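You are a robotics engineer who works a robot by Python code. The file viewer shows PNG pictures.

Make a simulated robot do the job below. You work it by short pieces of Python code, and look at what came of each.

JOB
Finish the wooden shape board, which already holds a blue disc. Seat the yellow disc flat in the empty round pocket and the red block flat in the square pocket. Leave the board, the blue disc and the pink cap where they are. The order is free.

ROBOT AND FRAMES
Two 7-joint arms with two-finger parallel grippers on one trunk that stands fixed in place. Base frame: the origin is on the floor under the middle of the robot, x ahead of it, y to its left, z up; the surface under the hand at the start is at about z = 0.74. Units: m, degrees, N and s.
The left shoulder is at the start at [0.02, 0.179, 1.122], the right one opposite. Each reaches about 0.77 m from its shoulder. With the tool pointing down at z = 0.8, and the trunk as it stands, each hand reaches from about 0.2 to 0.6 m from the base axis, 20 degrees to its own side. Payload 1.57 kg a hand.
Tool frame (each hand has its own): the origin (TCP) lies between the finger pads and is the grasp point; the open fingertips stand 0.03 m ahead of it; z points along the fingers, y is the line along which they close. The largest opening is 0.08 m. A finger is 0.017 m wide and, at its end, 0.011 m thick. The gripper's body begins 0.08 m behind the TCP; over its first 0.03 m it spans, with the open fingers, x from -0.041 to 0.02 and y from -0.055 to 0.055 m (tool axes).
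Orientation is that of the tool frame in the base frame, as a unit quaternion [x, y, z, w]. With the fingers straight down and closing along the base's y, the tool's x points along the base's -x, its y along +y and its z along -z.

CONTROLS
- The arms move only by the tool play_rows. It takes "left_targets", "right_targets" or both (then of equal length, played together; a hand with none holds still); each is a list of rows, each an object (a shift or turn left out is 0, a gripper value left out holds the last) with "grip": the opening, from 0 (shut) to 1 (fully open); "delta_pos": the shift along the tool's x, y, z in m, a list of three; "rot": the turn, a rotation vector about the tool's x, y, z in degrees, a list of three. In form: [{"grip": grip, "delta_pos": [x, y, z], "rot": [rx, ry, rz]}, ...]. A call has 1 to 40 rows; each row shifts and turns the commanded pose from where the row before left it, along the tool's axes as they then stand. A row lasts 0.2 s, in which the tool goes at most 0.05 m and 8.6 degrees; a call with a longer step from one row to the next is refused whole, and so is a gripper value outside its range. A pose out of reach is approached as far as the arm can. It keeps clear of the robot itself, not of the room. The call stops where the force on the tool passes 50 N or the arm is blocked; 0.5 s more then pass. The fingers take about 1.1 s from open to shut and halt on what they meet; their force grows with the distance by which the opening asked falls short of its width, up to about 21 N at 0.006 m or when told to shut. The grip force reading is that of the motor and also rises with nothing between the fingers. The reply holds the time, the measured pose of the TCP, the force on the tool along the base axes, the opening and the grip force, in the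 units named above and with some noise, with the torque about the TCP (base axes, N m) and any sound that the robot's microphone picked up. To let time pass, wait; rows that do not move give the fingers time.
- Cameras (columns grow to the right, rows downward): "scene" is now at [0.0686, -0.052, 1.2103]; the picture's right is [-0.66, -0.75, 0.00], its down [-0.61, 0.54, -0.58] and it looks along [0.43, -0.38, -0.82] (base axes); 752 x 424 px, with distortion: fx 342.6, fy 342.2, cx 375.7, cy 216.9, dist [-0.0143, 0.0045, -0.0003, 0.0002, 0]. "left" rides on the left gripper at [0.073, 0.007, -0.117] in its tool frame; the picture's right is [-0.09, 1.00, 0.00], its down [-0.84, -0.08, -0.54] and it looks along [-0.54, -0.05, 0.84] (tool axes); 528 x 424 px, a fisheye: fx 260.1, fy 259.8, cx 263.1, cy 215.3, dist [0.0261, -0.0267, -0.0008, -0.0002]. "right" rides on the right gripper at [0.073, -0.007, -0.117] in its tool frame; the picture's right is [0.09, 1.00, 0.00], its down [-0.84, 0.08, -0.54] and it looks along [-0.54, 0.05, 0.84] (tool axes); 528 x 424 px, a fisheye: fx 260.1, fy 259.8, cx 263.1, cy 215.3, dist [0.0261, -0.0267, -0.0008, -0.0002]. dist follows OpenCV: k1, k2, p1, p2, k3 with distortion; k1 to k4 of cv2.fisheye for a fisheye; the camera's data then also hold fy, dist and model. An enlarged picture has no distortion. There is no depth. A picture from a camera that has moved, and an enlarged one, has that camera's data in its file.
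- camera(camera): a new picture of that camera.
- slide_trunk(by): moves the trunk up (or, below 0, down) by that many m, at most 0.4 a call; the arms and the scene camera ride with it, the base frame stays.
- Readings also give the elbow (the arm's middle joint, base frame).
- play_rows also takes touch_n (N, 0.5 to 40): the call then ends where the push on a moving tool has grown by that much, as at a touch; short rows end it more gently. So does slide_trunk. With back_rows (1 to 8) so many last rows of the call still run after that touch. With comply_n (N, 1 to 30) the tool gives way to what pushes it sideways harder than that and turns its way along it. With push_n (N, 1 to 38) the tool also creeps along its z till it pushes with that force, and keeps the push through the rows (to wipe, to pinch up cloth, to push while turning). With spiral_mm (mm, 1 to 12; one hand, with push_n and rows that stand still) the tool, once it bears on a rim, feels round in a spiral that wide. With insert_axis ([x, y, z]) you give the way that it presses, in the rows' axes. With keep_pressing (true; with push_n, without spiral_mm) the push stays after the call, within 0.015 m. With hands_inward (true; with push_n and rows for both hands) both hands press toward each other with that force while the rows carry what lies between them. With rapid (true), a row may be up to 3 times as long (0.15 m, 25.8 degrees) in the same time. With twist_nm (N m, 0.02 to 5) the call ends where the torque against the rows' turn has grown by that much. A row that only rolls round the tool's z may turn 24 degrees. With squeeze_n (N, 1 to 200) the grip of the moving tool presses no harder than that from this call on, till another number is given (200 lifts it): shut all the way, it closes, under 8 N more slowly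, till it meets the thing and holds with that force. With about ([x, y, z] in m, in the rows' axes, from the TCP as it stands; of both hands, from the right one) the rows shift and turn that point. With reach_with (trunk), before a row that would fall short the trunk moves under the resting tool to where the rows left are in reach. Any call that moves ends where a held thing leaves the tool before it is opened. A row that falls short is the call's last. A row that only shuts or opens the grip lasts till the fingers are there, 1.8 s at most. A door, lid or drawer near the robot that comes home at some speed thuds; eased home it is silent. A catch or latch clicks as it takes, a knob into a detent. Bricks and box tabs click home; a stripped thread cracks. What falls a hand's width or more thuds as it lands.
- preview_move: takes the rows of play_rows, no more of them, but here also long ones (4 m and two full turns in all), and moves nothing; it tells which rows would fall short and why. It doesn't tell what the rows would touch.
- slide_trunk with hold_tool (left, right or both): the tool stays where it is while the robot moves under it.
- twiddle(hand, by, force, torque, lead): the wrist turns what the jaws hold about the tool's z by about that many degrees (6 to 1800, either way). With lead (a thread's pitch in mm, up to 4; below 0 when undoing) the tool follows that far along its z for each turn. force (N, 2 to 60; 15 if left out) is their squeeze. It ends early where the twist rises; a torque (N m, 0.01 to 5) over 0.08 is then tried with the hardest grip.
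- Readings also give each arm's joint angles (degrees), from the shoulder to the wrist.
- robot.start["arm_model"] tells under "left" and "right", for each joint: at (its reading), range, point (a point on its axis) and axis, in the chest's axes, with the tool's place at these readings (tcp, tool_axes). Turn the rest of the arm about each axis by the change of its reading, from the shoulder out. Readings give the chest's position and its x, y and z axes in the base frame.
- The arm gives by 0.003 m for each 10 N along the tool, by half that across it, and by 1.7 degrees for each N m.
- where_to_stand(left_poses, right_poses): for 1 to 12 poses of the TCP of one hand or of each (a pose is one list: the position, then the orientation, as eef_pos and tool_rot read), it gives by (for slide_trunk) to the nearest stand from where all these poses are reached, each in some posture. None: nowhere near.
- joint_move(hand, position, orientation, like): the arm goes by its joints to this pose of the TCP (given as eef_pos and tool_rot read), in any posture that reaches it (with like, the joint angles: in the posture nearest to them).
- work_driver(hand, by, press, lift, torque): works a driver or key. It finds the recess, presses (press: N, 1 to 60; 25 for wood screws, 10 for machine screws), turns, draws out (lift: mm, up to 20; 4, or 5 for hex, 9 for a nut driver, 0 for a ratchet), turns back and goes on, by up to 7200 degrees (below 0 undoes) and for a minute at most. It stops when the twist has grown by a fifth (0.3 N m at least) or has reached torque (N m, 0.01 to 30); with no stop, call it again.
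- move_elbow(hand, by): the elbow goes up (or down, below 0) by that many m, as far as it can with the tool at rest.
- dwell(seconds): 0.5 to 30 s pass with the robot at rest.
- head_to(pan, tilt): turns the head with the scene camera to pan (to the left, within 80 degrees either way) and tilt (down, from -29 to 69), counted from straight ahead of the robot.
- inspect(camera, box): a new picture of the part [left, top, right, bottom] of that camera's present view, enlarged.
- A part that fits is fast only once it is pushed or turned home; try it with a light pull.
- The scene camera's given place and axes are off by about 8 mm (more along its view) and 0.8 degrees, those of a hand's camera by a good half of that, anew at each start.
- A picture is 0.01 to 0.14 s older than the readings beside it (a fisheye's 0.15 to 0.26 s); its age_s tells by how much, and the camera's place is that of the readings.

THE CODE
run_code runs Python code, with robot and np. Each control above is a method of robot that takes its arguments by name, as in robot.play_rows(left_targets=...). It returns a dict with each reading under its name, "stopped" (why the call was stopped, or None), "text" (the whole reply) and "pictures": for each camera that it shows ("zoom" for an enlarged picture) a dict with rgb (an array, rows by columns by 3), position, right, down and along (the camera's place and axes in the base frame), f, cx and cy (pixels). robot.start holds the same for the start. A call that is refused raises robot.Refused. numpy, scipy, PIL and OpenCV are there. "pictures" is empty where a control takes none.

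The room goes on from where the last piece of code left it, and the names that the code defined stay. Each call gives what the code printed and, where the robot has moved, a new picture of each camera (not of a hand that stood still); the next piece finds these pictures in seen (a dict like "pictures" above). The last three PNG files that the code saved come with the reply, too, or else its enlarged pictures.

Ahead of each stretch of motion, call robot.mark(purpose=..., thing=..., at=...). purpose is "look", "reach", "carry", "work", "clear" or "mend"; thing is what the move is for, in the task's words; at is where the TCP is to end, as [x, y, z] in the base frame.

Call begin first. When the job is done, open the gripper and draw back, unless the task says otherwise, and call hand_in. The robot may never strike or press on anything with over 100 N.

Request:
begin()

```text
The code runs in /workdir/runs/start0.
time: 0.0
left_eef_pos: [0.4016, -0.0117, 1.0309]
left_tool_rot: [-0.001, 1.0, 0.0, 0.0]
left_force: [-0.2, 0.2, 0.0]
left_torque: [-0.01, 0.02, -0.03]
left_grip_width: 0.08
left_gripper_force: 0.0
left_joint angles: [88.8, 12.2, -64.5, 87.9, 87.8, -115.2, 75.0]
left_elbow: [0.3096, 0.2155, 1.1284]
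right_eef_pos: [0.3032, -0.3488, 0.9775]
right_tool_rot: [-0.001, 1.0, -0.001, 0.0]
right_force: [0.0, -0.3, -0.2]
right_torque: [0.0, -0.04, 0.0]
right_grip_width: 0.0802
right_gripper_force: 0.0
right_joint angles: [36.0, 78.2, -15.8, 118.3, 91.2, -112.8, 33.7]
right_elbow: [0.0824, -0.4595, 1.0819]
trunk travel left (down, up): [-0.175, 0.395]
chest position: [-0.0004, 0.0009, 1.1206]
chest axes: [[1.0, 0.0002, 0.0], [-0.0002, 1.0, 0.0], [0.0, 0.0, 1.0]]
head pan, tilt: [-41.6, 54.8]
at 0 s; pictures: scene, right, left
```

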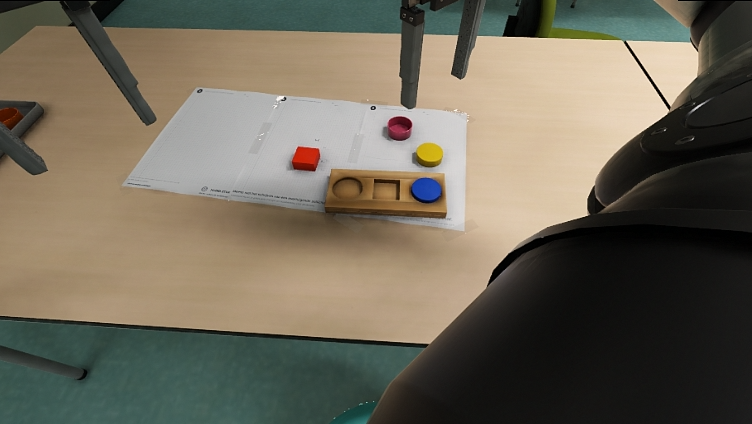

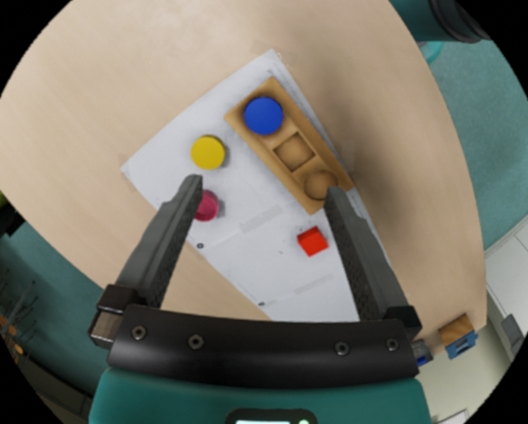

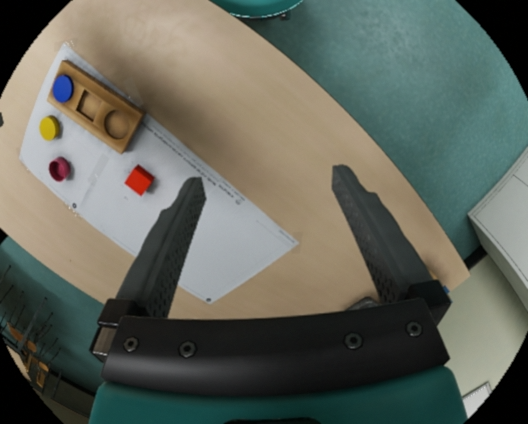

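```python
import cv2, json
from PIL import Image
print(robot.start.keys())
for k,v in robot.start['pictures'].items():
    print(k,{a:(b if a!='rgb' else b.shape) for a,b in v.items()})
print(robot.start['arm_model'])
z1=robot.inspect(camera='scene',box=[280,105,470,225])
print(z1['text'])
for k,v in z1['pictures'].items():
    print(k,{a:(b if a!='rgb' else b.shape) for a,b in v.items()})
z2=robot.inspect(camera='right',box=[180,70,370,270])
for k,v in z2['pictures'].items():
    print(k,{a:(b if a!='rgb' else b.shape) for a,b in v.items()})
```

```text
dict_keys(['stopped', 'text', 'time', 'left_eef_pos', 'left_tool_rot', 'left_force', 'left_torque', 'left_grip_width', 'left_gripper_force', 'left_joint angles', 'left_elbow', 'right_eef_pos', 'right_tool_rot', 'right_force', 'right_torque', 'right_grip_width', 'right_gripper_force', 'right_joint angles', 'right_elbow', 'trunk travel left (down, up)', 'chest position', 'chest axes', 'head pan, tilt', 'pictures', 'arm_model'])
scene {'position': array([ 0.0686, -0.052 ,  1.2103]), 'right': array([-0.6641, -0.7477,  0.    ]), 'down': array([-0.6112,  0.5429, -0.576 ]), 'along': array([ 0.4306, -0.3825, -0.8175]), 'f': 342.6, 'cx': 375.7, 'cy': 216.9, 'fy': 342.2, 'dist': array([-0.0143,  0.0045, -0.0003,  0.0002,  0.    ]), 'model': 'radial', 'age_s': 0.028, 'rgb': (424, 752, 3)}
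right {'position': array([ 0.23  , -0.3557,  1.0955]), 'right': array([-9.420e-02,  9.956e-01, -2.000e-04]), 'down': array([0.8362, 0.0793, 0.5427]), 'along': array([ 0.5403,  0.051 , -0.8399]), 'f': 260.1, 'cx': 263.1, 'cy': 215.3, 'fy': 259.8, 'dist': array([ 0.0261, -0.0267, -0.0008, -0.0002]), 'model': 'fisheye', 'age_s': 0.221, 'rgb': (424, 528, 3)}
left {'position': array([ 0.3283, -0.0059,  1.1496]), 'right': array([0.0915, 0.9958, 0.0019]), 'down': array([ 0.8361, -0.0779,  0.543 ]), 'along': array([ 0.5409, -0.0481, -0.8397]), 'f': 260.1, 'cx': 263.1, 'cy': 215.3, 'fy': 259.8, 'dist': array([ 0.0261, -0.0267, -0.0008, -0.0002]), 'model': 'fisheye', 'age_s': 0.215, 'rgb': (424, 528, 3)}
{'left': {'at': [88.85, 12.2, -64.52, 87.93, 87.78, -115.17, 74.99], 'range': [[-66.0, 170.0], [-23.0, 147.0], [-147.0, 147.0], [2.0, 144.0], [-164.0, 164.0], [-115.0, 115.0], [-172.0, 172.0]], 'point': [[0.02, 0.1132, 0.0], [0.02, 0.1792, 0.0], [0.1054, 0.1977, -0.0017], [0.3102, 0.2158, 0.0063], [0.3578, 0.1474, 0.0419], [0.4007, -0.0123, 0.1196], [0.4007, -0.0123, 0.0646]], 'axis': [[0.0, -1.0, 0.0], [0.0201, 0.0, 0.9998], [-0.9772, -0.2113, 0.0197], [0.0727, -0.4204, -0.9044], [-0.2346, 0.8742, -0.4252], [-0.9658, -0.2592, 0.0], [0.0, 0.0, 1.0]], 'slides': [False, False, False, False, False, False, False], 'tcp': [0.4007, -0.0123, -0.0904], 'tool_axes': [[-1.0, -0.0002, 0.0], [-0.0002, 1.0, 0.0], [0.0, 0.0, -1.0]]}, 'right': {'at': [36.02, 78.18, -15.81, 118.28, 91.21, -112.8, 33.68], 'range': [[-66.0, 170.0], [-23.0, 147.0], [-147.0, 147.0], [2.0, 144.0], [-164.0, 164.0], [-115.0, 115.0], [-172.0, 172.0]], 'point': [[0.02, -0.1132, 0.0], [0.02, -0.1792, 0.0], [0.0305, -0.2647, -0.0145], [0.0815, -0.4627, -0.0383], [0.163, -0.4422, -0.0045], [0.3031, -0.3485, 0.0662], [0.3031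, -0.3485, 0.0112]], 'axis': [[0.0, -1.0, 0.0], [-0.8088, 0.0, -0.5881], [0.1205, -0.9788, -0.1657], [-0.3335, -0.1971, 0.9219], [0.7663, 0.5129, 0.3868], [0.556, -0.8312, 0.0006], [-0.0003, -0.0009, -1.0]], 'slides': [False, False, False, False, False, False, False], 'tcp': [0.303, -0.3486, -0.1438], 'tool_axes': [[-1.0, -0.0017, 0.0003], [-0.0017, 1.0, -0.0009], [-0.0003, -0.0009, -1.0]]}}
3.49 times; it has an f, cx and cy of its own
zoom {'position': array([ 0.0686, -0.052 ,  1.2103]), 'right': array([-0.6641, -0.7477,  0.    ]), 'down': array([-0.6112,  0.5429, -0.576 ]), 'along': array([ 0.4306, -0.3825, -0.8175]), 'f': 1196.8, 'cx': 378.4, 'cy': 392.1, 'age_s': 0.028, 'rgb': (421, 752, 3)}
zoom {'position': array([ 0.23  , -0.3557,  1.0955]), 'right': array([-9.420e-02,  9.956e-01, -2.000e-04]), 'down': array([0.8362, 0.0793, 0.5427]), 'along': array([ 0.5403,  0.051 , -0.8399]), 'f': 592.7, 'cx': 228.5, 'cy': 393.9, 'age_s': 0.221, 'rgb': (528, 528, 3)}
at 0 s; pictures: 002_zoom.png, 003_zoom.png
```

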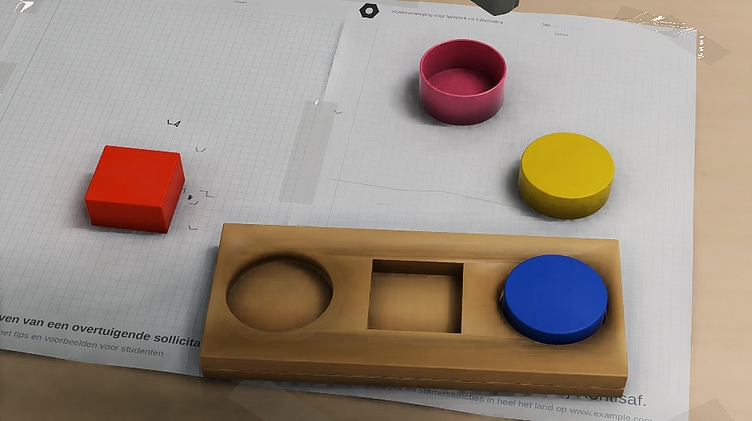

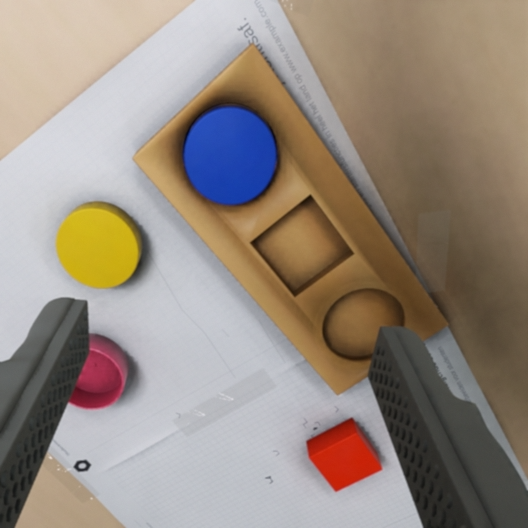

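```python
from scipy.spatial.transform import Rotation as R
from scipy.optimize import least_squares
def ray(p,u,v):
    if p.get('model')=='fisheye':
        K=np.array([[p['f'],0,p['cx']],[0,p['fy'],p['cy']],[0,0,1]])
        x,y=cv2.fisheye.undistortPoints(np.array([[[u,v]]],float),K,np.array(p['dist'],float))[0,0]
    elif p.get('model')=='radial':
        K=np.array([[p['f'],0,p['cx']],[0,p['fy'],p['cy']],[0,0,1]])
        x,y=cv2.undistortPoints(np.array([[[u,v]]],float),K,np.array(p['dist'],float))[0,0]
    else:
        x=(u-p['cx'])/p['f'];y=(v-p['cy'])/p['f']
    d=p['right']*x+p['down']*y+p['along']
    return d/np.linalg.norm(d)
def onz(p,u,v,z):
    d=ray(p,u,v);o=p['position'];return o+d*(z-o[2])/d[2]
def proj(p,X):
    X=np.atleast_2d(X)-p['position']
    c=np.stack([X@p['right'],X@p['down'],X@p['along']],1)
    if p.get('model')=='fisheye':
        r=np.hypot(c[:,0],c[:,1]);th=np.arctan2(r,c[:,2]);k=p['dist']
        td=th*(1+k[0]*th**2+k[1]*th**4+k[2]*th**6+k[3]*th**8)
        return np.stack([p['cx']+p['f']*td*c[:,0]/r,p['cy']+p['fy']*td*c[:,1]/r],1)
    return np.stack([p['cx']+p['f']*c[:,0]/c[:,2],p['cy']+p['f']*c[:,1]/c[:,2]],1)
def tri(obs):
    A=np.zeros((3,3));b=np.zeros(3)
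    for p,u,v in obs:
        d=ray(p,u,v);M=np.eye(3)-np.outer(d,d);A+=M;b+=M@p['position']
    X=np.linalg.solve(A,b)
    return X,[np.linalg.norm(np.cross(X-p['position'],ray(p,u,v))) for p,u,v in obs]
S1=z1['pictures']['zoom'];R1=z2['pictures']['zoom']
Sb=robot.inspect(camera='scene',box=[322,160,450,224])['pictures']['zoom']
Sr=robot.inspect(camera='scene',box=[280,130,340,185])['pictures']['zoom']
L1=robot.inspect(camera='left',box=[30,50,180,200])['pictures']['zoom']
for nm,s,r in [('bl',(223,224),(339,394)),('br',(619,239),(134,156)),('fr',(627,376),(252,43)),('fl',(201,354),(447,323)),
  ('sq1',(372,259),(296,295)),('sq2',(463,263),(251,243)),('sq3',(462,334),(310,195)),('sq4',(367,329),(355,252)),
  ('blue',(555,293),(230,156)),('yellow',(567,166),(97,247))]:
    print(nm,tri([(S1,*s),(R1,*r)]))
```

```text
bl (array([ 0.42747535, -0.26601903,  0.77469646]), [np.float64(0.001956370813304616), np.float64(0.001956370813304787)])
br (array([ 0.29087526, -0.39931499,  0.77955576]), [np.float64(0.005071771237017598), np.float64(0.005071771237017646)])
fr (array([ 0.23680534, -0.34580182,  0.77075954]), [np.float64(0.00530678993648683), np.float64(0.005306789936486819)])
fl (array([ 0.37267194, -0.21051571,  0.77142074]), [np.float64(0.002433003650840417), np.float64(0.0024330036508404015)])
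sq1 (array([ 0.3610579 , -0.30478021,  0.77611452]), [np.float64(0.002720811755412746), np.float64(0.002720811755412772)])
sq2 (array([ 0.33117679, -0.33485189,  0.77695161]), [np.float64(0.004308035557893259), np.float64(0.004308035557893201)])
sq3 (array([ 0.30316215, -0.30666159,  0.77266828]), [np.float64(0.0049464360339042945), np.float64(0.004946436033904236)])
sq4 (array([ 0.33283042, -0.27586281,  0.77335023]), [np.float64(0.0034600540274487613), np.float64(0.0034600540274487062)])
blue (array([ 0.28673174, -0.35092914,  0.78081195]), [np.float64(0.004345034455683886), np.float64(0.0043450344556838025)])
yellow (array([ 0.34124578, -0.41842441,  0.7789745 ]), [np.float64(0.0037657525943939215), np.float64(0.0037657525943937593)])
at 0 s; pictures: 004_zoom.png, 005_zoom.png, 006_zoom.png
```

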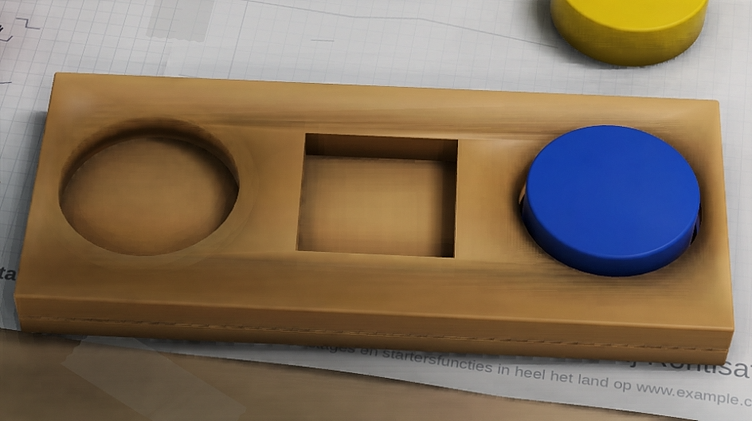

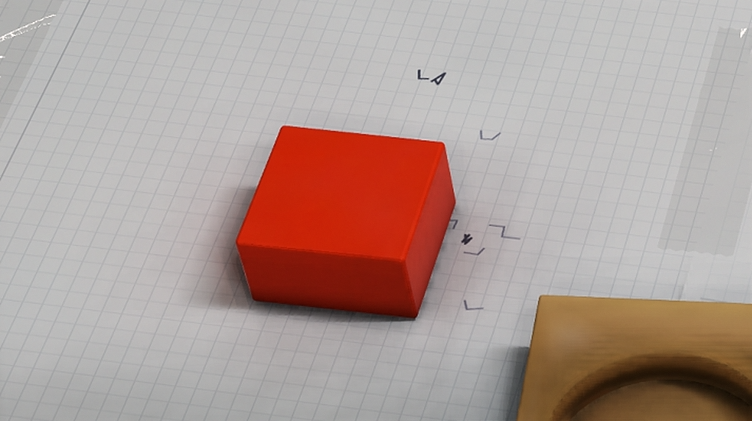

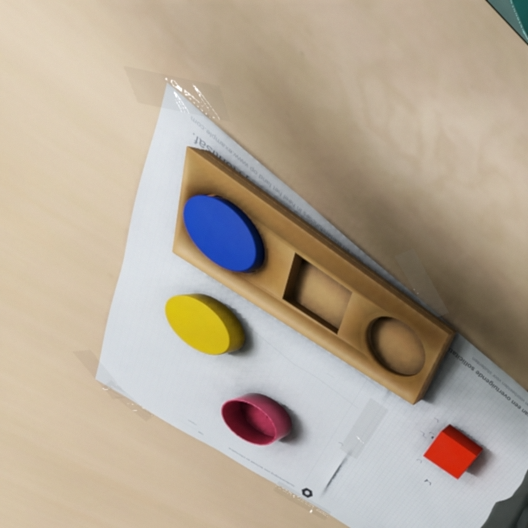

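```python
def up(p,name,s=2):
    Image.fromarray(p['rgb']).resize((p['rgb'].shape[1]*s,p['rgb'].shape[0]*s),Image.BICUBIC).save(name)
Rb=robot.inspect(camera='right',box=[220,70,360,220])['pictures']['zoom']
Lb=robot.inspect(camera='left',box=[40,55,150,160])['pictures']['zoom']
Rr=robot.inspect(camera='right',box=[280,210,345,275])['pictures']['zoom']
up(Rb,'a.png');up(Lb,'b.png');up(Rr,'c.png')
```

```text
at 0 s; pictures: a.png, b.png, c.png
```

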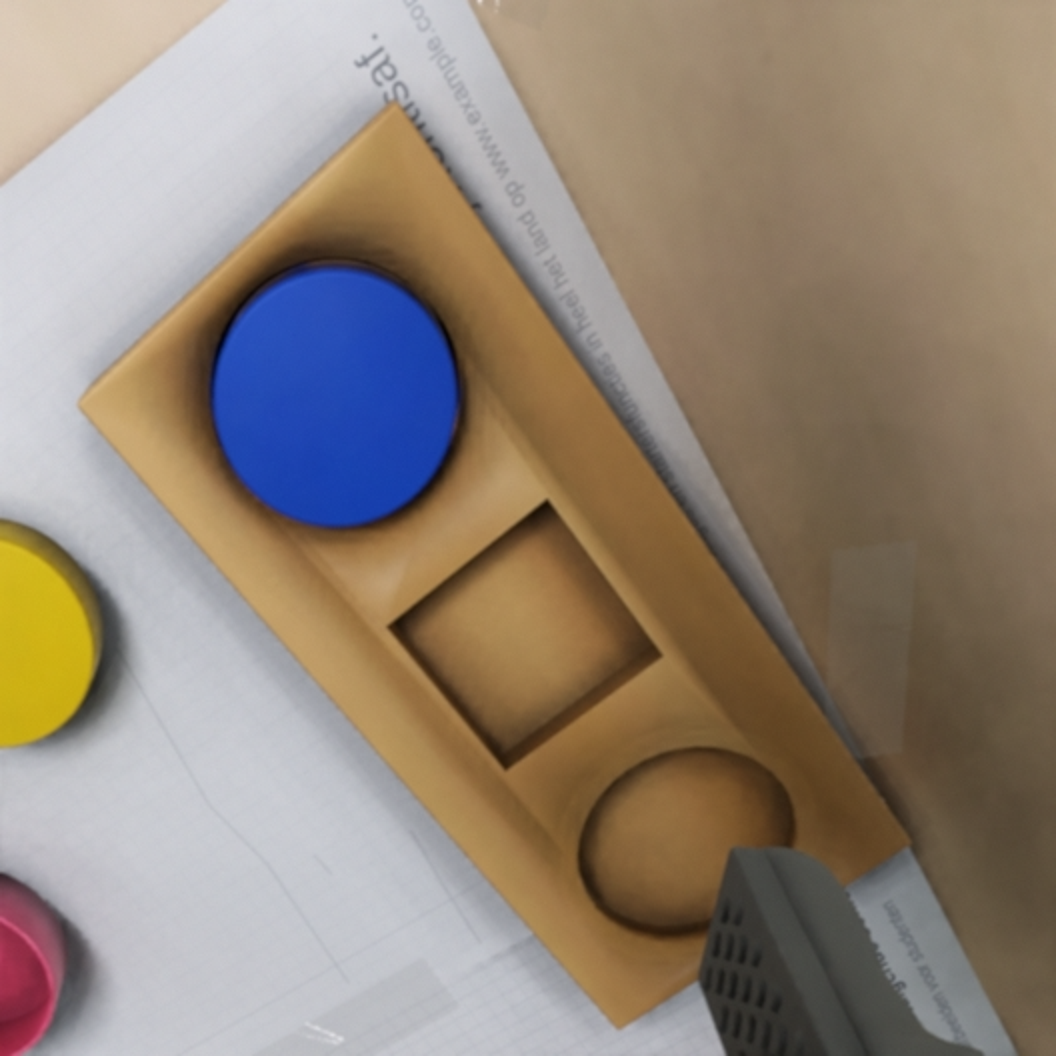

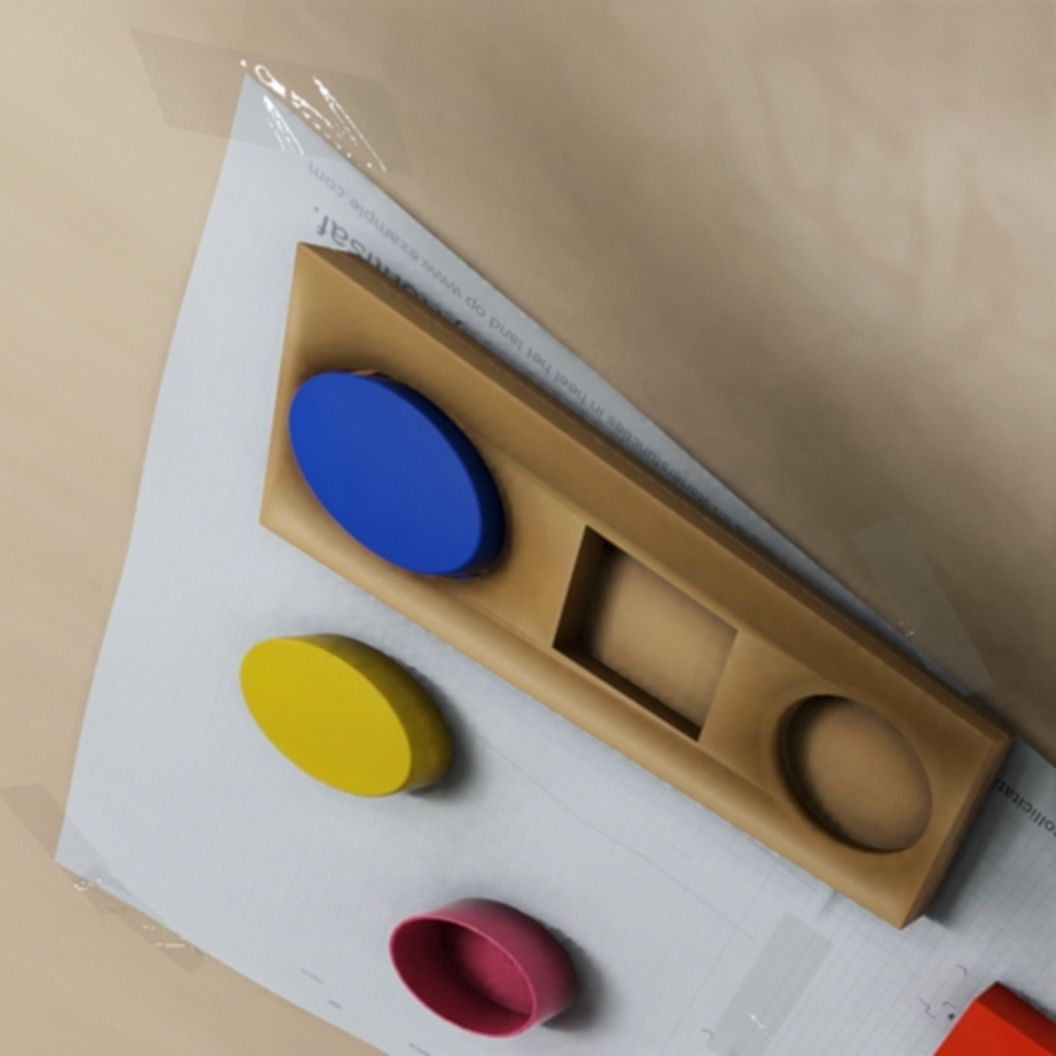

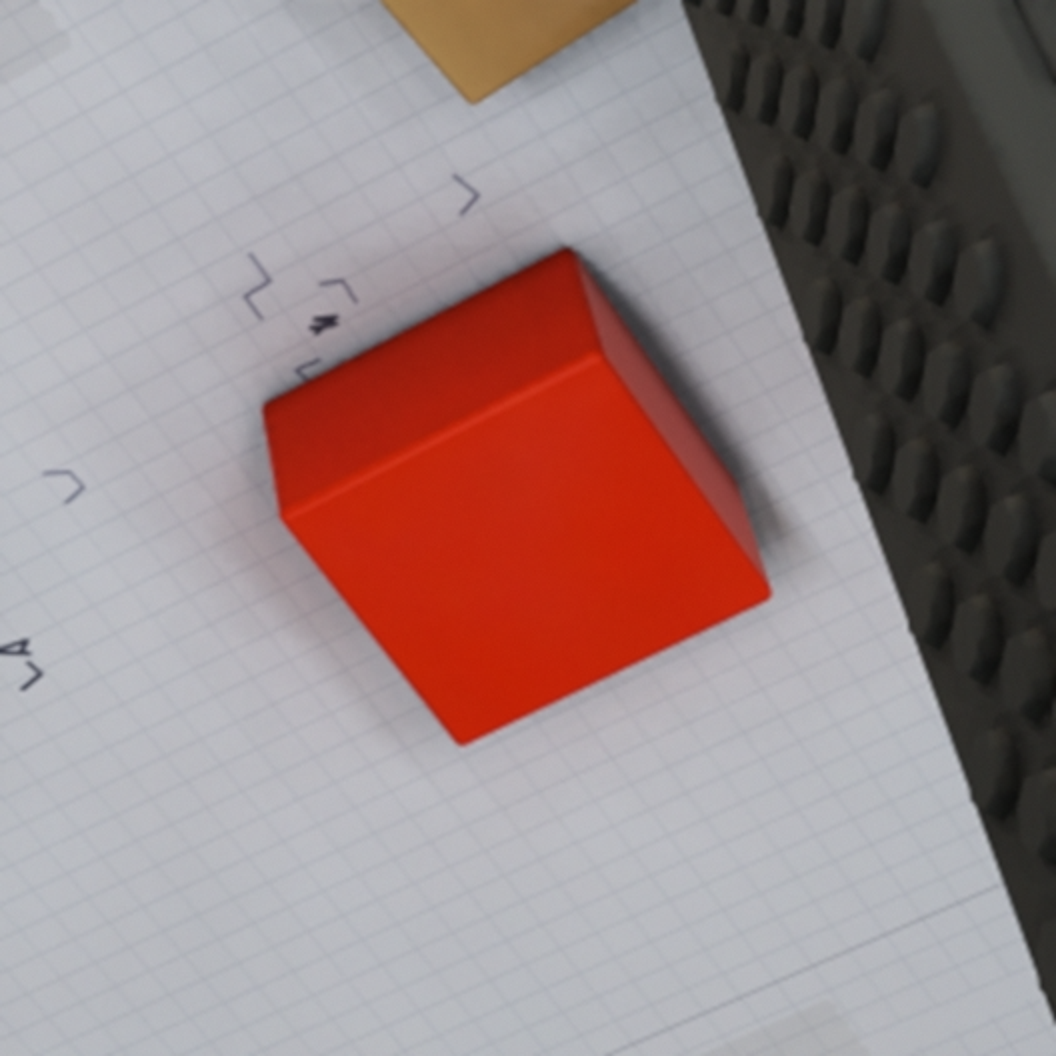

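```python
h=lambda u,v:((u+.5)/2-.5,(v+.5)/2-.5)
obs=[] # (camname, pic, ptname, u, v)
def add(c,p,d,half=False):
    for n,(u,v) in d.items():
        if half:u,v=h(u,v)
        obs.append((c,p,n,u,v))
add('S',Sb,dict(bl=(55,72),br=(719,100),fr=(734,329),fl=(15,295),sq1=(305,133),sq2=(458,139),sq3=(454,258),sq4=(297,250)))
add('R',Rb,dict(bl=(620,1029),br=(79,404),fr=(395,101),fl=(911,845),sq1=(506,771),sq2=(387,627),sq3=(549,499),sq4=(663,656)),True)
add('L',Lb,dict(bl=(902,928),br=(260,521),fr=(299,242),fl=(1005,741),sq1=(699,742),sq2=(552,647),sq3=(586,525),sq4=(738,631)),True)
add('S',Sr,dict(r1=(282,126),r2=(444,142),r3=(404,261),r4=(236,242),r3b=(416,318),r2b=(456,204),mark=(466,239)))
add('R',Rr,dict(r1=(461,746),r2=(283,518),r3=(600,352),r4=(772,595),r3b=(570,247),r2b=(263,407),mark=(323,323)),True)
add('L',Lb,dict(mark=(951,1016),r3b=(997,983)),True)
def corr(p,e):
    # e: translation and rotation in the camera's axes
    B=np.stack([p['right'],p['down'],p['along']],1)
    U,_,Vt=np.linalg.svd(B);B=U@Vt
    B2=B@R.from_rotvec(e[3:]).as_matrix()
    q=dict(p);q['position']=p['position']+B@e[:3];q['right'],q['down'],q['along']=B2.T
    return q
names=sorted({o[2] for o in obs})
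X0={n:tri([(o[1],o[3],o[4]) for o in obs if o[2]==n])[0] for n in names}
cams=['S','R','L']
sig={'S':np.array([.005,.005,.008,.008,.008,.008]),'R':np.array([.003,.003,.004,.005,.005,.005]),'L':np.array([.003,.003,.004,.005,.005,.005])}
def unpack(x):
    E={c:x[6*i:6*i+6] for i,c in enumerate(cams)}
    X={n:x[18+3*i:21+3*i] for i,n in enumerate(names)}
    return E,X
def res(x):
    E,X=unpack(x);r=[]
    for c,p,n,u,v in obs: r+=list((proj(corr(p,E[c]),X[n])[0]-[u,v])/1.0)
    for c in cams: r+=list(E[c]/sig[c])
    top=['bl','br','fr','fl','sq1','sq2','sq3','sq4'];zm=np.mean([X[n][2] for n in top])
    r+=[(X[n][2]-zm)/.0002 for n in top]
    return np.array(r)
sol=least_squares(res,np.r_[np.zeros(18),np.concatenate([X0[n] for n in names])],x_scale=1e-3)
E,X=unpack(sol.x)
np.set_printoptions(precision=4,suppress=True)
print(sol.cost,E)
for n in names:print(n,X[n])
for a,b in [('bl','br'),('br','fr'),('fr','fl'),('fl','bl'),('sq1','sq2'),('sq2','sq3'),('sq3','sq4'),('sq4','sq1'),('r1','r2'),('r2','r3'),('r3','r4'),('r4','r1'),('r3','r3b'),('r2','r2b')]:
    d=X[b]-X[a];print(a,b,round(np.linalg.norm(d),4),round(np.degrees(np.arctan2(d[1],d[0])),1))
```

```text
22.01539786743409 {'S': array([-0.0059,  0.003 , -0.0002, -0.008 , -0.0075, -0.0003]), 'R': array([ 0.0001, -0.0019, -0.0043,  0.0035,  0.002 , -0.0009]), 'L': array([-0.0018,  0.0017,  0.0028, -0.0025,  0.0025,  0.0008])}
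bl [ 0.437  -0.2602  0.7583]
br [ 0.2965 -0.4012  0.7584]
fl [ 0.3779 -0.2008  0.7583]
fr [ 0.2372 -0.3423  0.7583]
mark [ 0.4786 -0.2665  0.7405]
r1 [ 0.5214 -0.2457  0.7609]
r2 [ 0.49   -0.2716  0.7616]
r2b [ 0.4901 -0.2715  0.7409]
r3 [ 0.465  -0.2418  0.7609]
r3b [ 0.4649 -0.2416  0.7415]
r4 [ 0.4961 -0.2157  0.7609]
sq1 [ 0.3686 -0.3008  0.7583]
sq2 [ 0.337  -0.3327  0.7584]
sq3 [ 0.306  -0.3017  0.7584]
sq4 [ 0.3376 -0.2704  0.7583]
bl br 0.1991 -134.9
br fr 0.0836 135.2
fr fl 0.1996 45.2
fl bl 0.0838 -45.1
sq1 sq2 0.045 -134.7
sq2 sq3 0.0439 134.9
sq3 sq4 0.0445 44.8
sq4 sq1 0.0435 -44.4
r1 r2 0.0408 -140.4
r2 r3 0.0389 129.9
r3 r4 0.0406 39.9
r4 r1 0.0392 -49.9
r3 r3b 0.0194 109.9
r2 r2b 0.0207 33.6
at 0 s; pictures: none, as the robot has not moved
```

```python
def overlay(p,curves,name,s=2):
    im=np.array(Image.fromarray(p['rgb']).resize((p['rgb'].shape[1]*s,p['rgb'].shape[0]*s),Image.BICUBIC))
    for C in curves:
        uv=(proj(p,C)+.5)*s-.5
        for u,v in uv:
            if abs(u)<5000 and abs(v)<5000: cv2.circle(im,(int(round(u)),int(round(v))),1,(0,255,0),-1)
    Image.fromarray(im).save(name)
def circ(c,r,z,n=60):
    a=np.linspace(0,2*np.pi,n,endpoint=False);return np.stack([c[0]+r*np.cos(a),c[1]+r*np.sin(a),np.full(n,z)],1)
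def mask(p,col):
    hsv=cv2.cvtColor(p['rgb'],cv2.COLOR_RGB2HSV).astype(int);H,S,V=hsv[...,0],hsv[...,1],hsv[...,2]
    if col=='y':m=(H>=21)&(H<=34)&(S>150)&(V>50)
    if col=='b':m=(H>=100)&(H<=125)&(S>130)&(V>40)
    if col=='r':m=((H<=8)|(H>=177))&(S>150)&(V>60)
    if col=='p':m=(H>=160)&(H<177)&(S>90)&(V>30)
    m=m.astype(np.uint8)
    cs,_=cv2.findContours(m,cv2.RETR_EXTERNAL,cv2.CHAIN_APPROX_NONE)
    return max(cs,key=cv2.contourArea)[:,0,:].astype(float)
def hull_res(p,P,cont):
    uv=proj(p,P).astype(np.float32);H=cv2.convexHull(uv)
    return np.array([cv2.pointPolygonTest(H,(float(u),float(v)),True)-0.5 for u,v in cont])
Sy=robot.inspect(camera='scene',box=[380,108,460,175])['pictures']['zoom']
views=[corr(Sy,E['S']),corr(R1,E['R']),corr(Lb,E['L'])]
conts=[mask(p,'y')[::4] for p in views]
f=lambda x:np.concatenate([hull_res(p,np.r_[circ(x,x[2],x[3],120),circ(x,x[2],0.7408,120)],c) for p,c in zip(views,conts)])
s=least_squares(f,[0.35,-0.42,0.023,0.76],diff_step=1e-4,loss='soft_l1',x_scale=1e-3);Y=s.x;print('yellow',Y,np.std(s.fun))
Sbc=corr(Sb,E['S']);Rbc=corr(Rb,E['R']);Lbc=corr(Lb,E['L'])
def fitc(P):
    P=np.array(P);s=least_squares(lambda x:np.hypot(P[:,0]-x[0],P[:,1]-x[1])-x[2],[*P[:,:2].mean(0),.02]);return s.x,np.std(s.fun)
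print('round S',fitc([onz(Sbc,u,v,.7583) for u,v in [(59,195),(240,186),(155,118),(145,256),(90,136),(215,140),(85,240),(215,232)]]))
print('round R',fitc([onz(Rbc,*h(u,v),.7583) for u,v in [(578,855),(700,746),(796,820),(660,936),(615,777),(765,767),(600,910)]]))
print('round L',fitc([onz(Lbc,*h(u,v),.7583) for u,v in [(778,740),(830,694),(932,805),(885,854),(900,730),(810,815)]]))
views2=[Sbc,Rbc,Lbc];conts2=[mask(p,'b')[::4] for p in views2]
f=lambda x:np.concatenate([hull_res(p,np.r_[circ(x,x[2],x[3],120),circ(x,x[2],0.7583,120)],c) for p,c in zip(views2,conts2)])
s=least_squares(f,[0.29,-0.35,0.023,0.767],diff_step=1e-4,loss='soft_l1',x_scale=1e-3);Bl=s.x;print('blue',Bl,np.std(s.fun))
views3=[views[0],views[2]];conts3=[mask(p,'p')[::4] for p in views3]
f=lambda x:np.concatenate([hull_res(p,np.r_[circ(x,x[2],x[3],120),circ(x,x[2],0.7408,120)],c) for p,c in zip(views3,conts3)])
s=least_squares(f,[0.42,-0.42,0.023,0.76],diff_step=1e-4,loss='soft_l1',x_scale=1e-3);Pk=s.x;print('pink',Pk,np.std(s.fun))
for z in [.744,.746,.748,.75]: print(z,proj(Sbc,[*X['sq1'][:2],z]),proj(Sbc,[*X['sq2'][:2],z]))
overlay(views[0],[circ(Y,Y[2],Y[3]),circ(Y,Y[2],.7408),circ(Pk,Pk[2],Pk[3])],'a.png')
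```

```text
yellow [ 0.3508 -0.422   0.024   0.7571] 1.0830704067138435
round S (array([ 0.3838, -0.2536,  0.026 ]), np.float64(0.00030905820981073044))
round R (array([ 0.3833, -0.2548,  0.0257]), np.float64(0.0003094621469135788))
round L (array([ 0.3838, -0.2529,  0.0251]), np.float64(0.0006101391796547766))
blue [ 0.2902 -0.3489  0.0246  0.7643] 1.497446833849035
pink [ 0.4389 -0.4291  0.0233  0.7632] 1.6959197049327266
0.744 [[305.9947 164.7387]] [[455.5813 170.9081]]
0.746 [[305.9299 160.4228]] [[455.9248 166.5967]]
0.748 [[305.8647 156.0834]] [[456.2702 162.2617]]
0.75 [[305.7991 151.7201]] [[456.6175 157.9029]]
at 0 s; pictures: a.png
```

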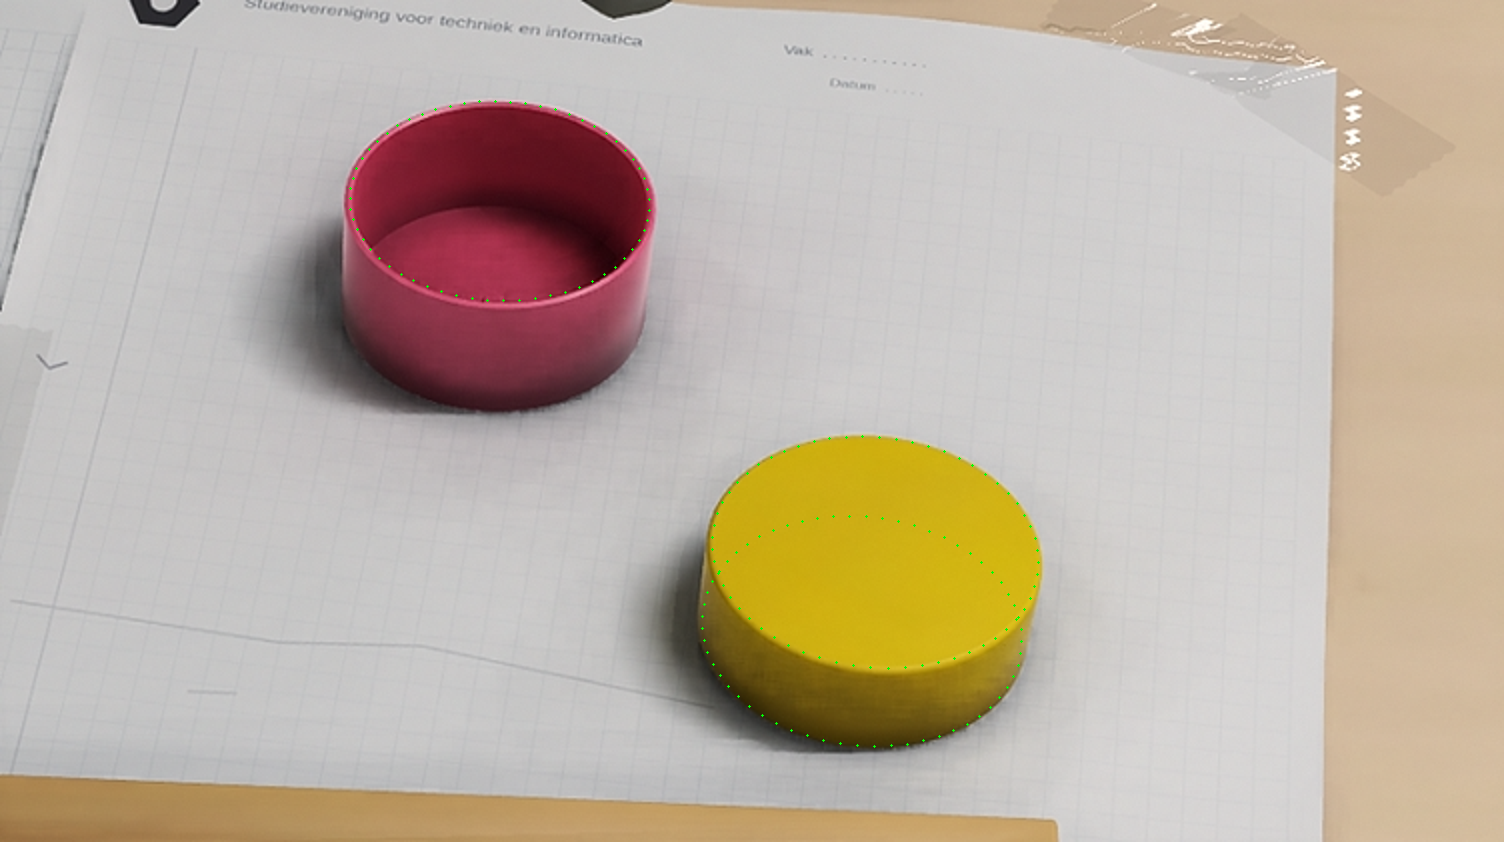

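```python
def Rdown(yaw): return R.from_euler('z',yaw,degrees=True)*R.from_quat([0,1,0,0])
st=dict(robot.start)
def cur(): return np.array(st['right_eef_pos']),R.from_quat(st['right_tool_rot'])
def rows_from(p0,r0,poses,grips=None):
    rows=[]
    for i,(p,r) in enumerate(poses):
        row={'delta_pos':[float(a) for a in r0.inv().apply(np.array(p)-p0)],'rot':[float(a) for a in (r0.inv()*r).as_rotvec(degrees=True)]}
        if grips is not None and grips[i] is not None: row['grip']=float(grips[i])
        rows.append(row);p0=np.array(p);r0=r
    return rows
p0,r0=cur()
way=[([.3508,-.422,.83],Rdown(40)),([.3508,-.422,.78],Rdown(40)),([.3508,-.422,.83],Rdown(40)),([.3836,-.2537,.83],Rdown(40)),([.3836,-.2537,.79],Rdown(40)),([.3836,-.2537,.83],Rdown(40)),([.493,-.2437,.83],Rdown(40)),([.493,-.2437,.78],Rdown(40)),([.493,-.2437,.83],Rdown(40)),([.3375,-.3014,.83],Rdown(45)),([.3375,-.3014,.79],Rdown(45)),([.3375,-.3014,.9],Rdown(45))]
pv=robot.preview_move(right_targets=rows_from(p0,r0,way));print(pv['text'])
```

```text
every row is in reach
at 0 s; pictures: scene
```

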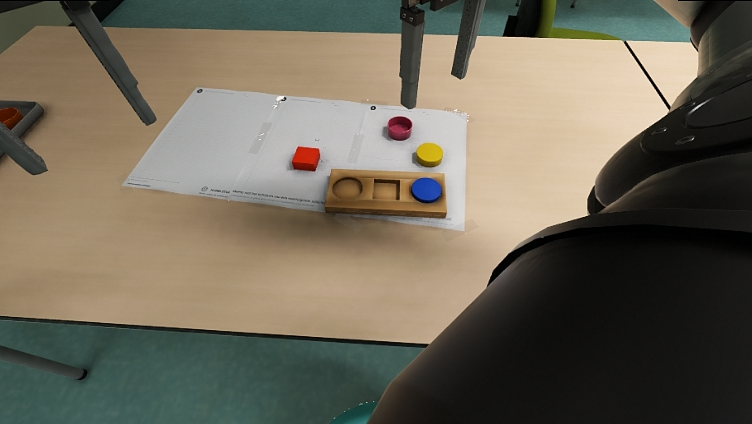

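```python
from scipy.spatial.transform import Slerp
def ease(t): return t*t*(3-2*t)
def bez(P,t):
    P=[np.array(a,float) for a in P]
    while len(P)>1:P=[a*(1-t)+b*t for a,b in zip(P[:-1],P[1:])]
    return P[0]
def plan(ctrl,r1,n,g0=None,g1=None,p0=None,r0=None):
    a,b=cur()
    p0=a if p0 is None else p0; r0=b if r0 is None else r0
    ts=np.linspace(0,1,400);C=np.array([bez([p0]+list(ctrl),t) for t in ts]);L=np.r_[0,np.cumsum(np.linalg.norm(np.diff(C,axis=0),axis=1))]
    sl=Slerp([0,1],R.concatenate([r0,r1]));poses=[];gr=[]
    for i in range(1,n+1):
        s=ease(i/n);t=np.interp(s*L[-1],L,ts)
        poses.append((bez([p0]+list(ctrl),t),sl(s)));gr.append(None if g1 is None else g0+(g1-g0)*s)
    return rows_from(p0,r0,poses,gr)
def play(rows,**k):
    global st
    r=robot.play_rows(right_targets=rows,**k);st=r;print(r['text']);return r
robot.mark(purpose='reach',thing='yellow disc',at=[.3508,-.422,.781])
r=play(plan([[.3508,-.422,.92],[.3508,-.422,.825]],Rdown(40),10,1.0,0.85))
```

```text
time: 2.6
left_eef_pos: [0.4016, -0.0116, 1.0309]
left_tool_rot: [-0.001, 1.0, 0.0, 0.0]
left_force: [0.3, 0.1, 0.0]
left_torque: [0.01, -0.03, 0.0]
left_grip_width: 0.08
left_gripper_force: 0.1
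left_joint angles: [88.8, 12.2, -64.6, 88.0, 87.7, -115.1, 75.0]
left_elbow: [0.3096, 0.2155, 1.1284]
right_eef_pos: [0.3516, -0.4223, 0.8255]
right_tool_rot: [-0.341, 0.94, -0.001, -0.001]
right_force: [0.1, 0.4, 0.4]
right_torque: [0.0, -0.04, -0.03]
right_grip_width: 0.0688
right_gripper_force: 0.0
right_joint angles: [26.4, 74.2, -30.2, 95.4, 75.6, -88.6, -26.8]
right_elbow: [0.0854, -0.4567, 1.0497]
right joints allow a turn about the tool's z of: [200.0, -140.0]
trunk travel left (down, up): [-0.175, 0.395]
chest position: [-0.0001, 0.0008, 1.1224]
chest axes: [[1.0, 0.0, 0.0], [0.0, 1.0, 0.0], [0.0, 0.0, 1.0]]
head pan, tilt: [-41.6, 54.8]
at 3 s; pictures: scene, right
```

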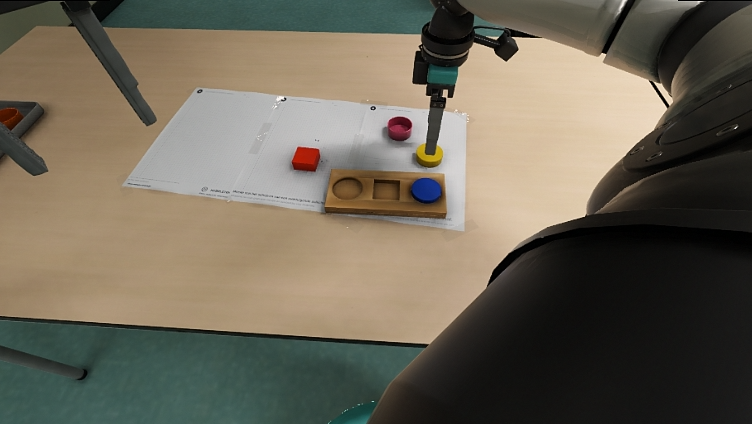

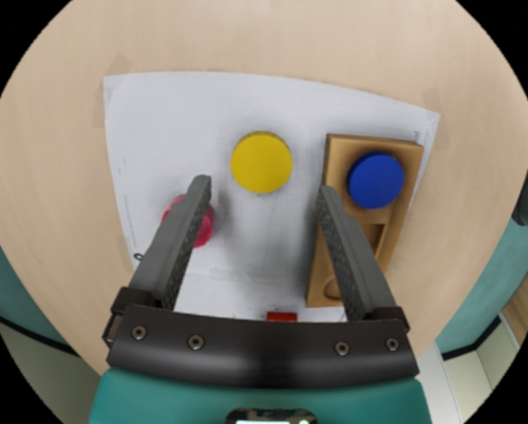

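```python
st1=dict(st)
R2=robot.inspect(camera='right',box=[180,110,440,330])['pictures']['zoom']
R2t=robot.inspect(camera='right',box=[180,110,350,240])['pictures']['zoom']
S2=robot.inspect(camera='scene',box=[390,95,470,175])['pictures']['zoom']
def tipsP(s,w=None):
    p=np.array(s['right_eef_pos']);r=R.from_quat(s['right_tool_rot']);w=s['right_grip_width'] if w is None else w
    return np.array([p+r.apply([x,sg*(w/2+y),.03]) for sg in(-1,1) for x in (-.0085,0,.0085) for y in (0,.011)])
pts=np.array([X[n] for n in names])
overlay(corr(R2,E['R']),[circ(Y,Y[2],Y[3]),pts,tipsP(st1),circ(Bl,Bl[2],Bl[3])],'a.png')
overlay(corr(R2t,E['R']),[circ(Y,Y[2],Y[3]),pts,tipsP(st1)],'b.png')
overlay(corr(S2,E['S']),[circ(Y,Y[2],Y[3]),pts,tipsP(st1)],'c.png')
```

```text
at 3 s; pictures: a.png, b.png, c.png
```

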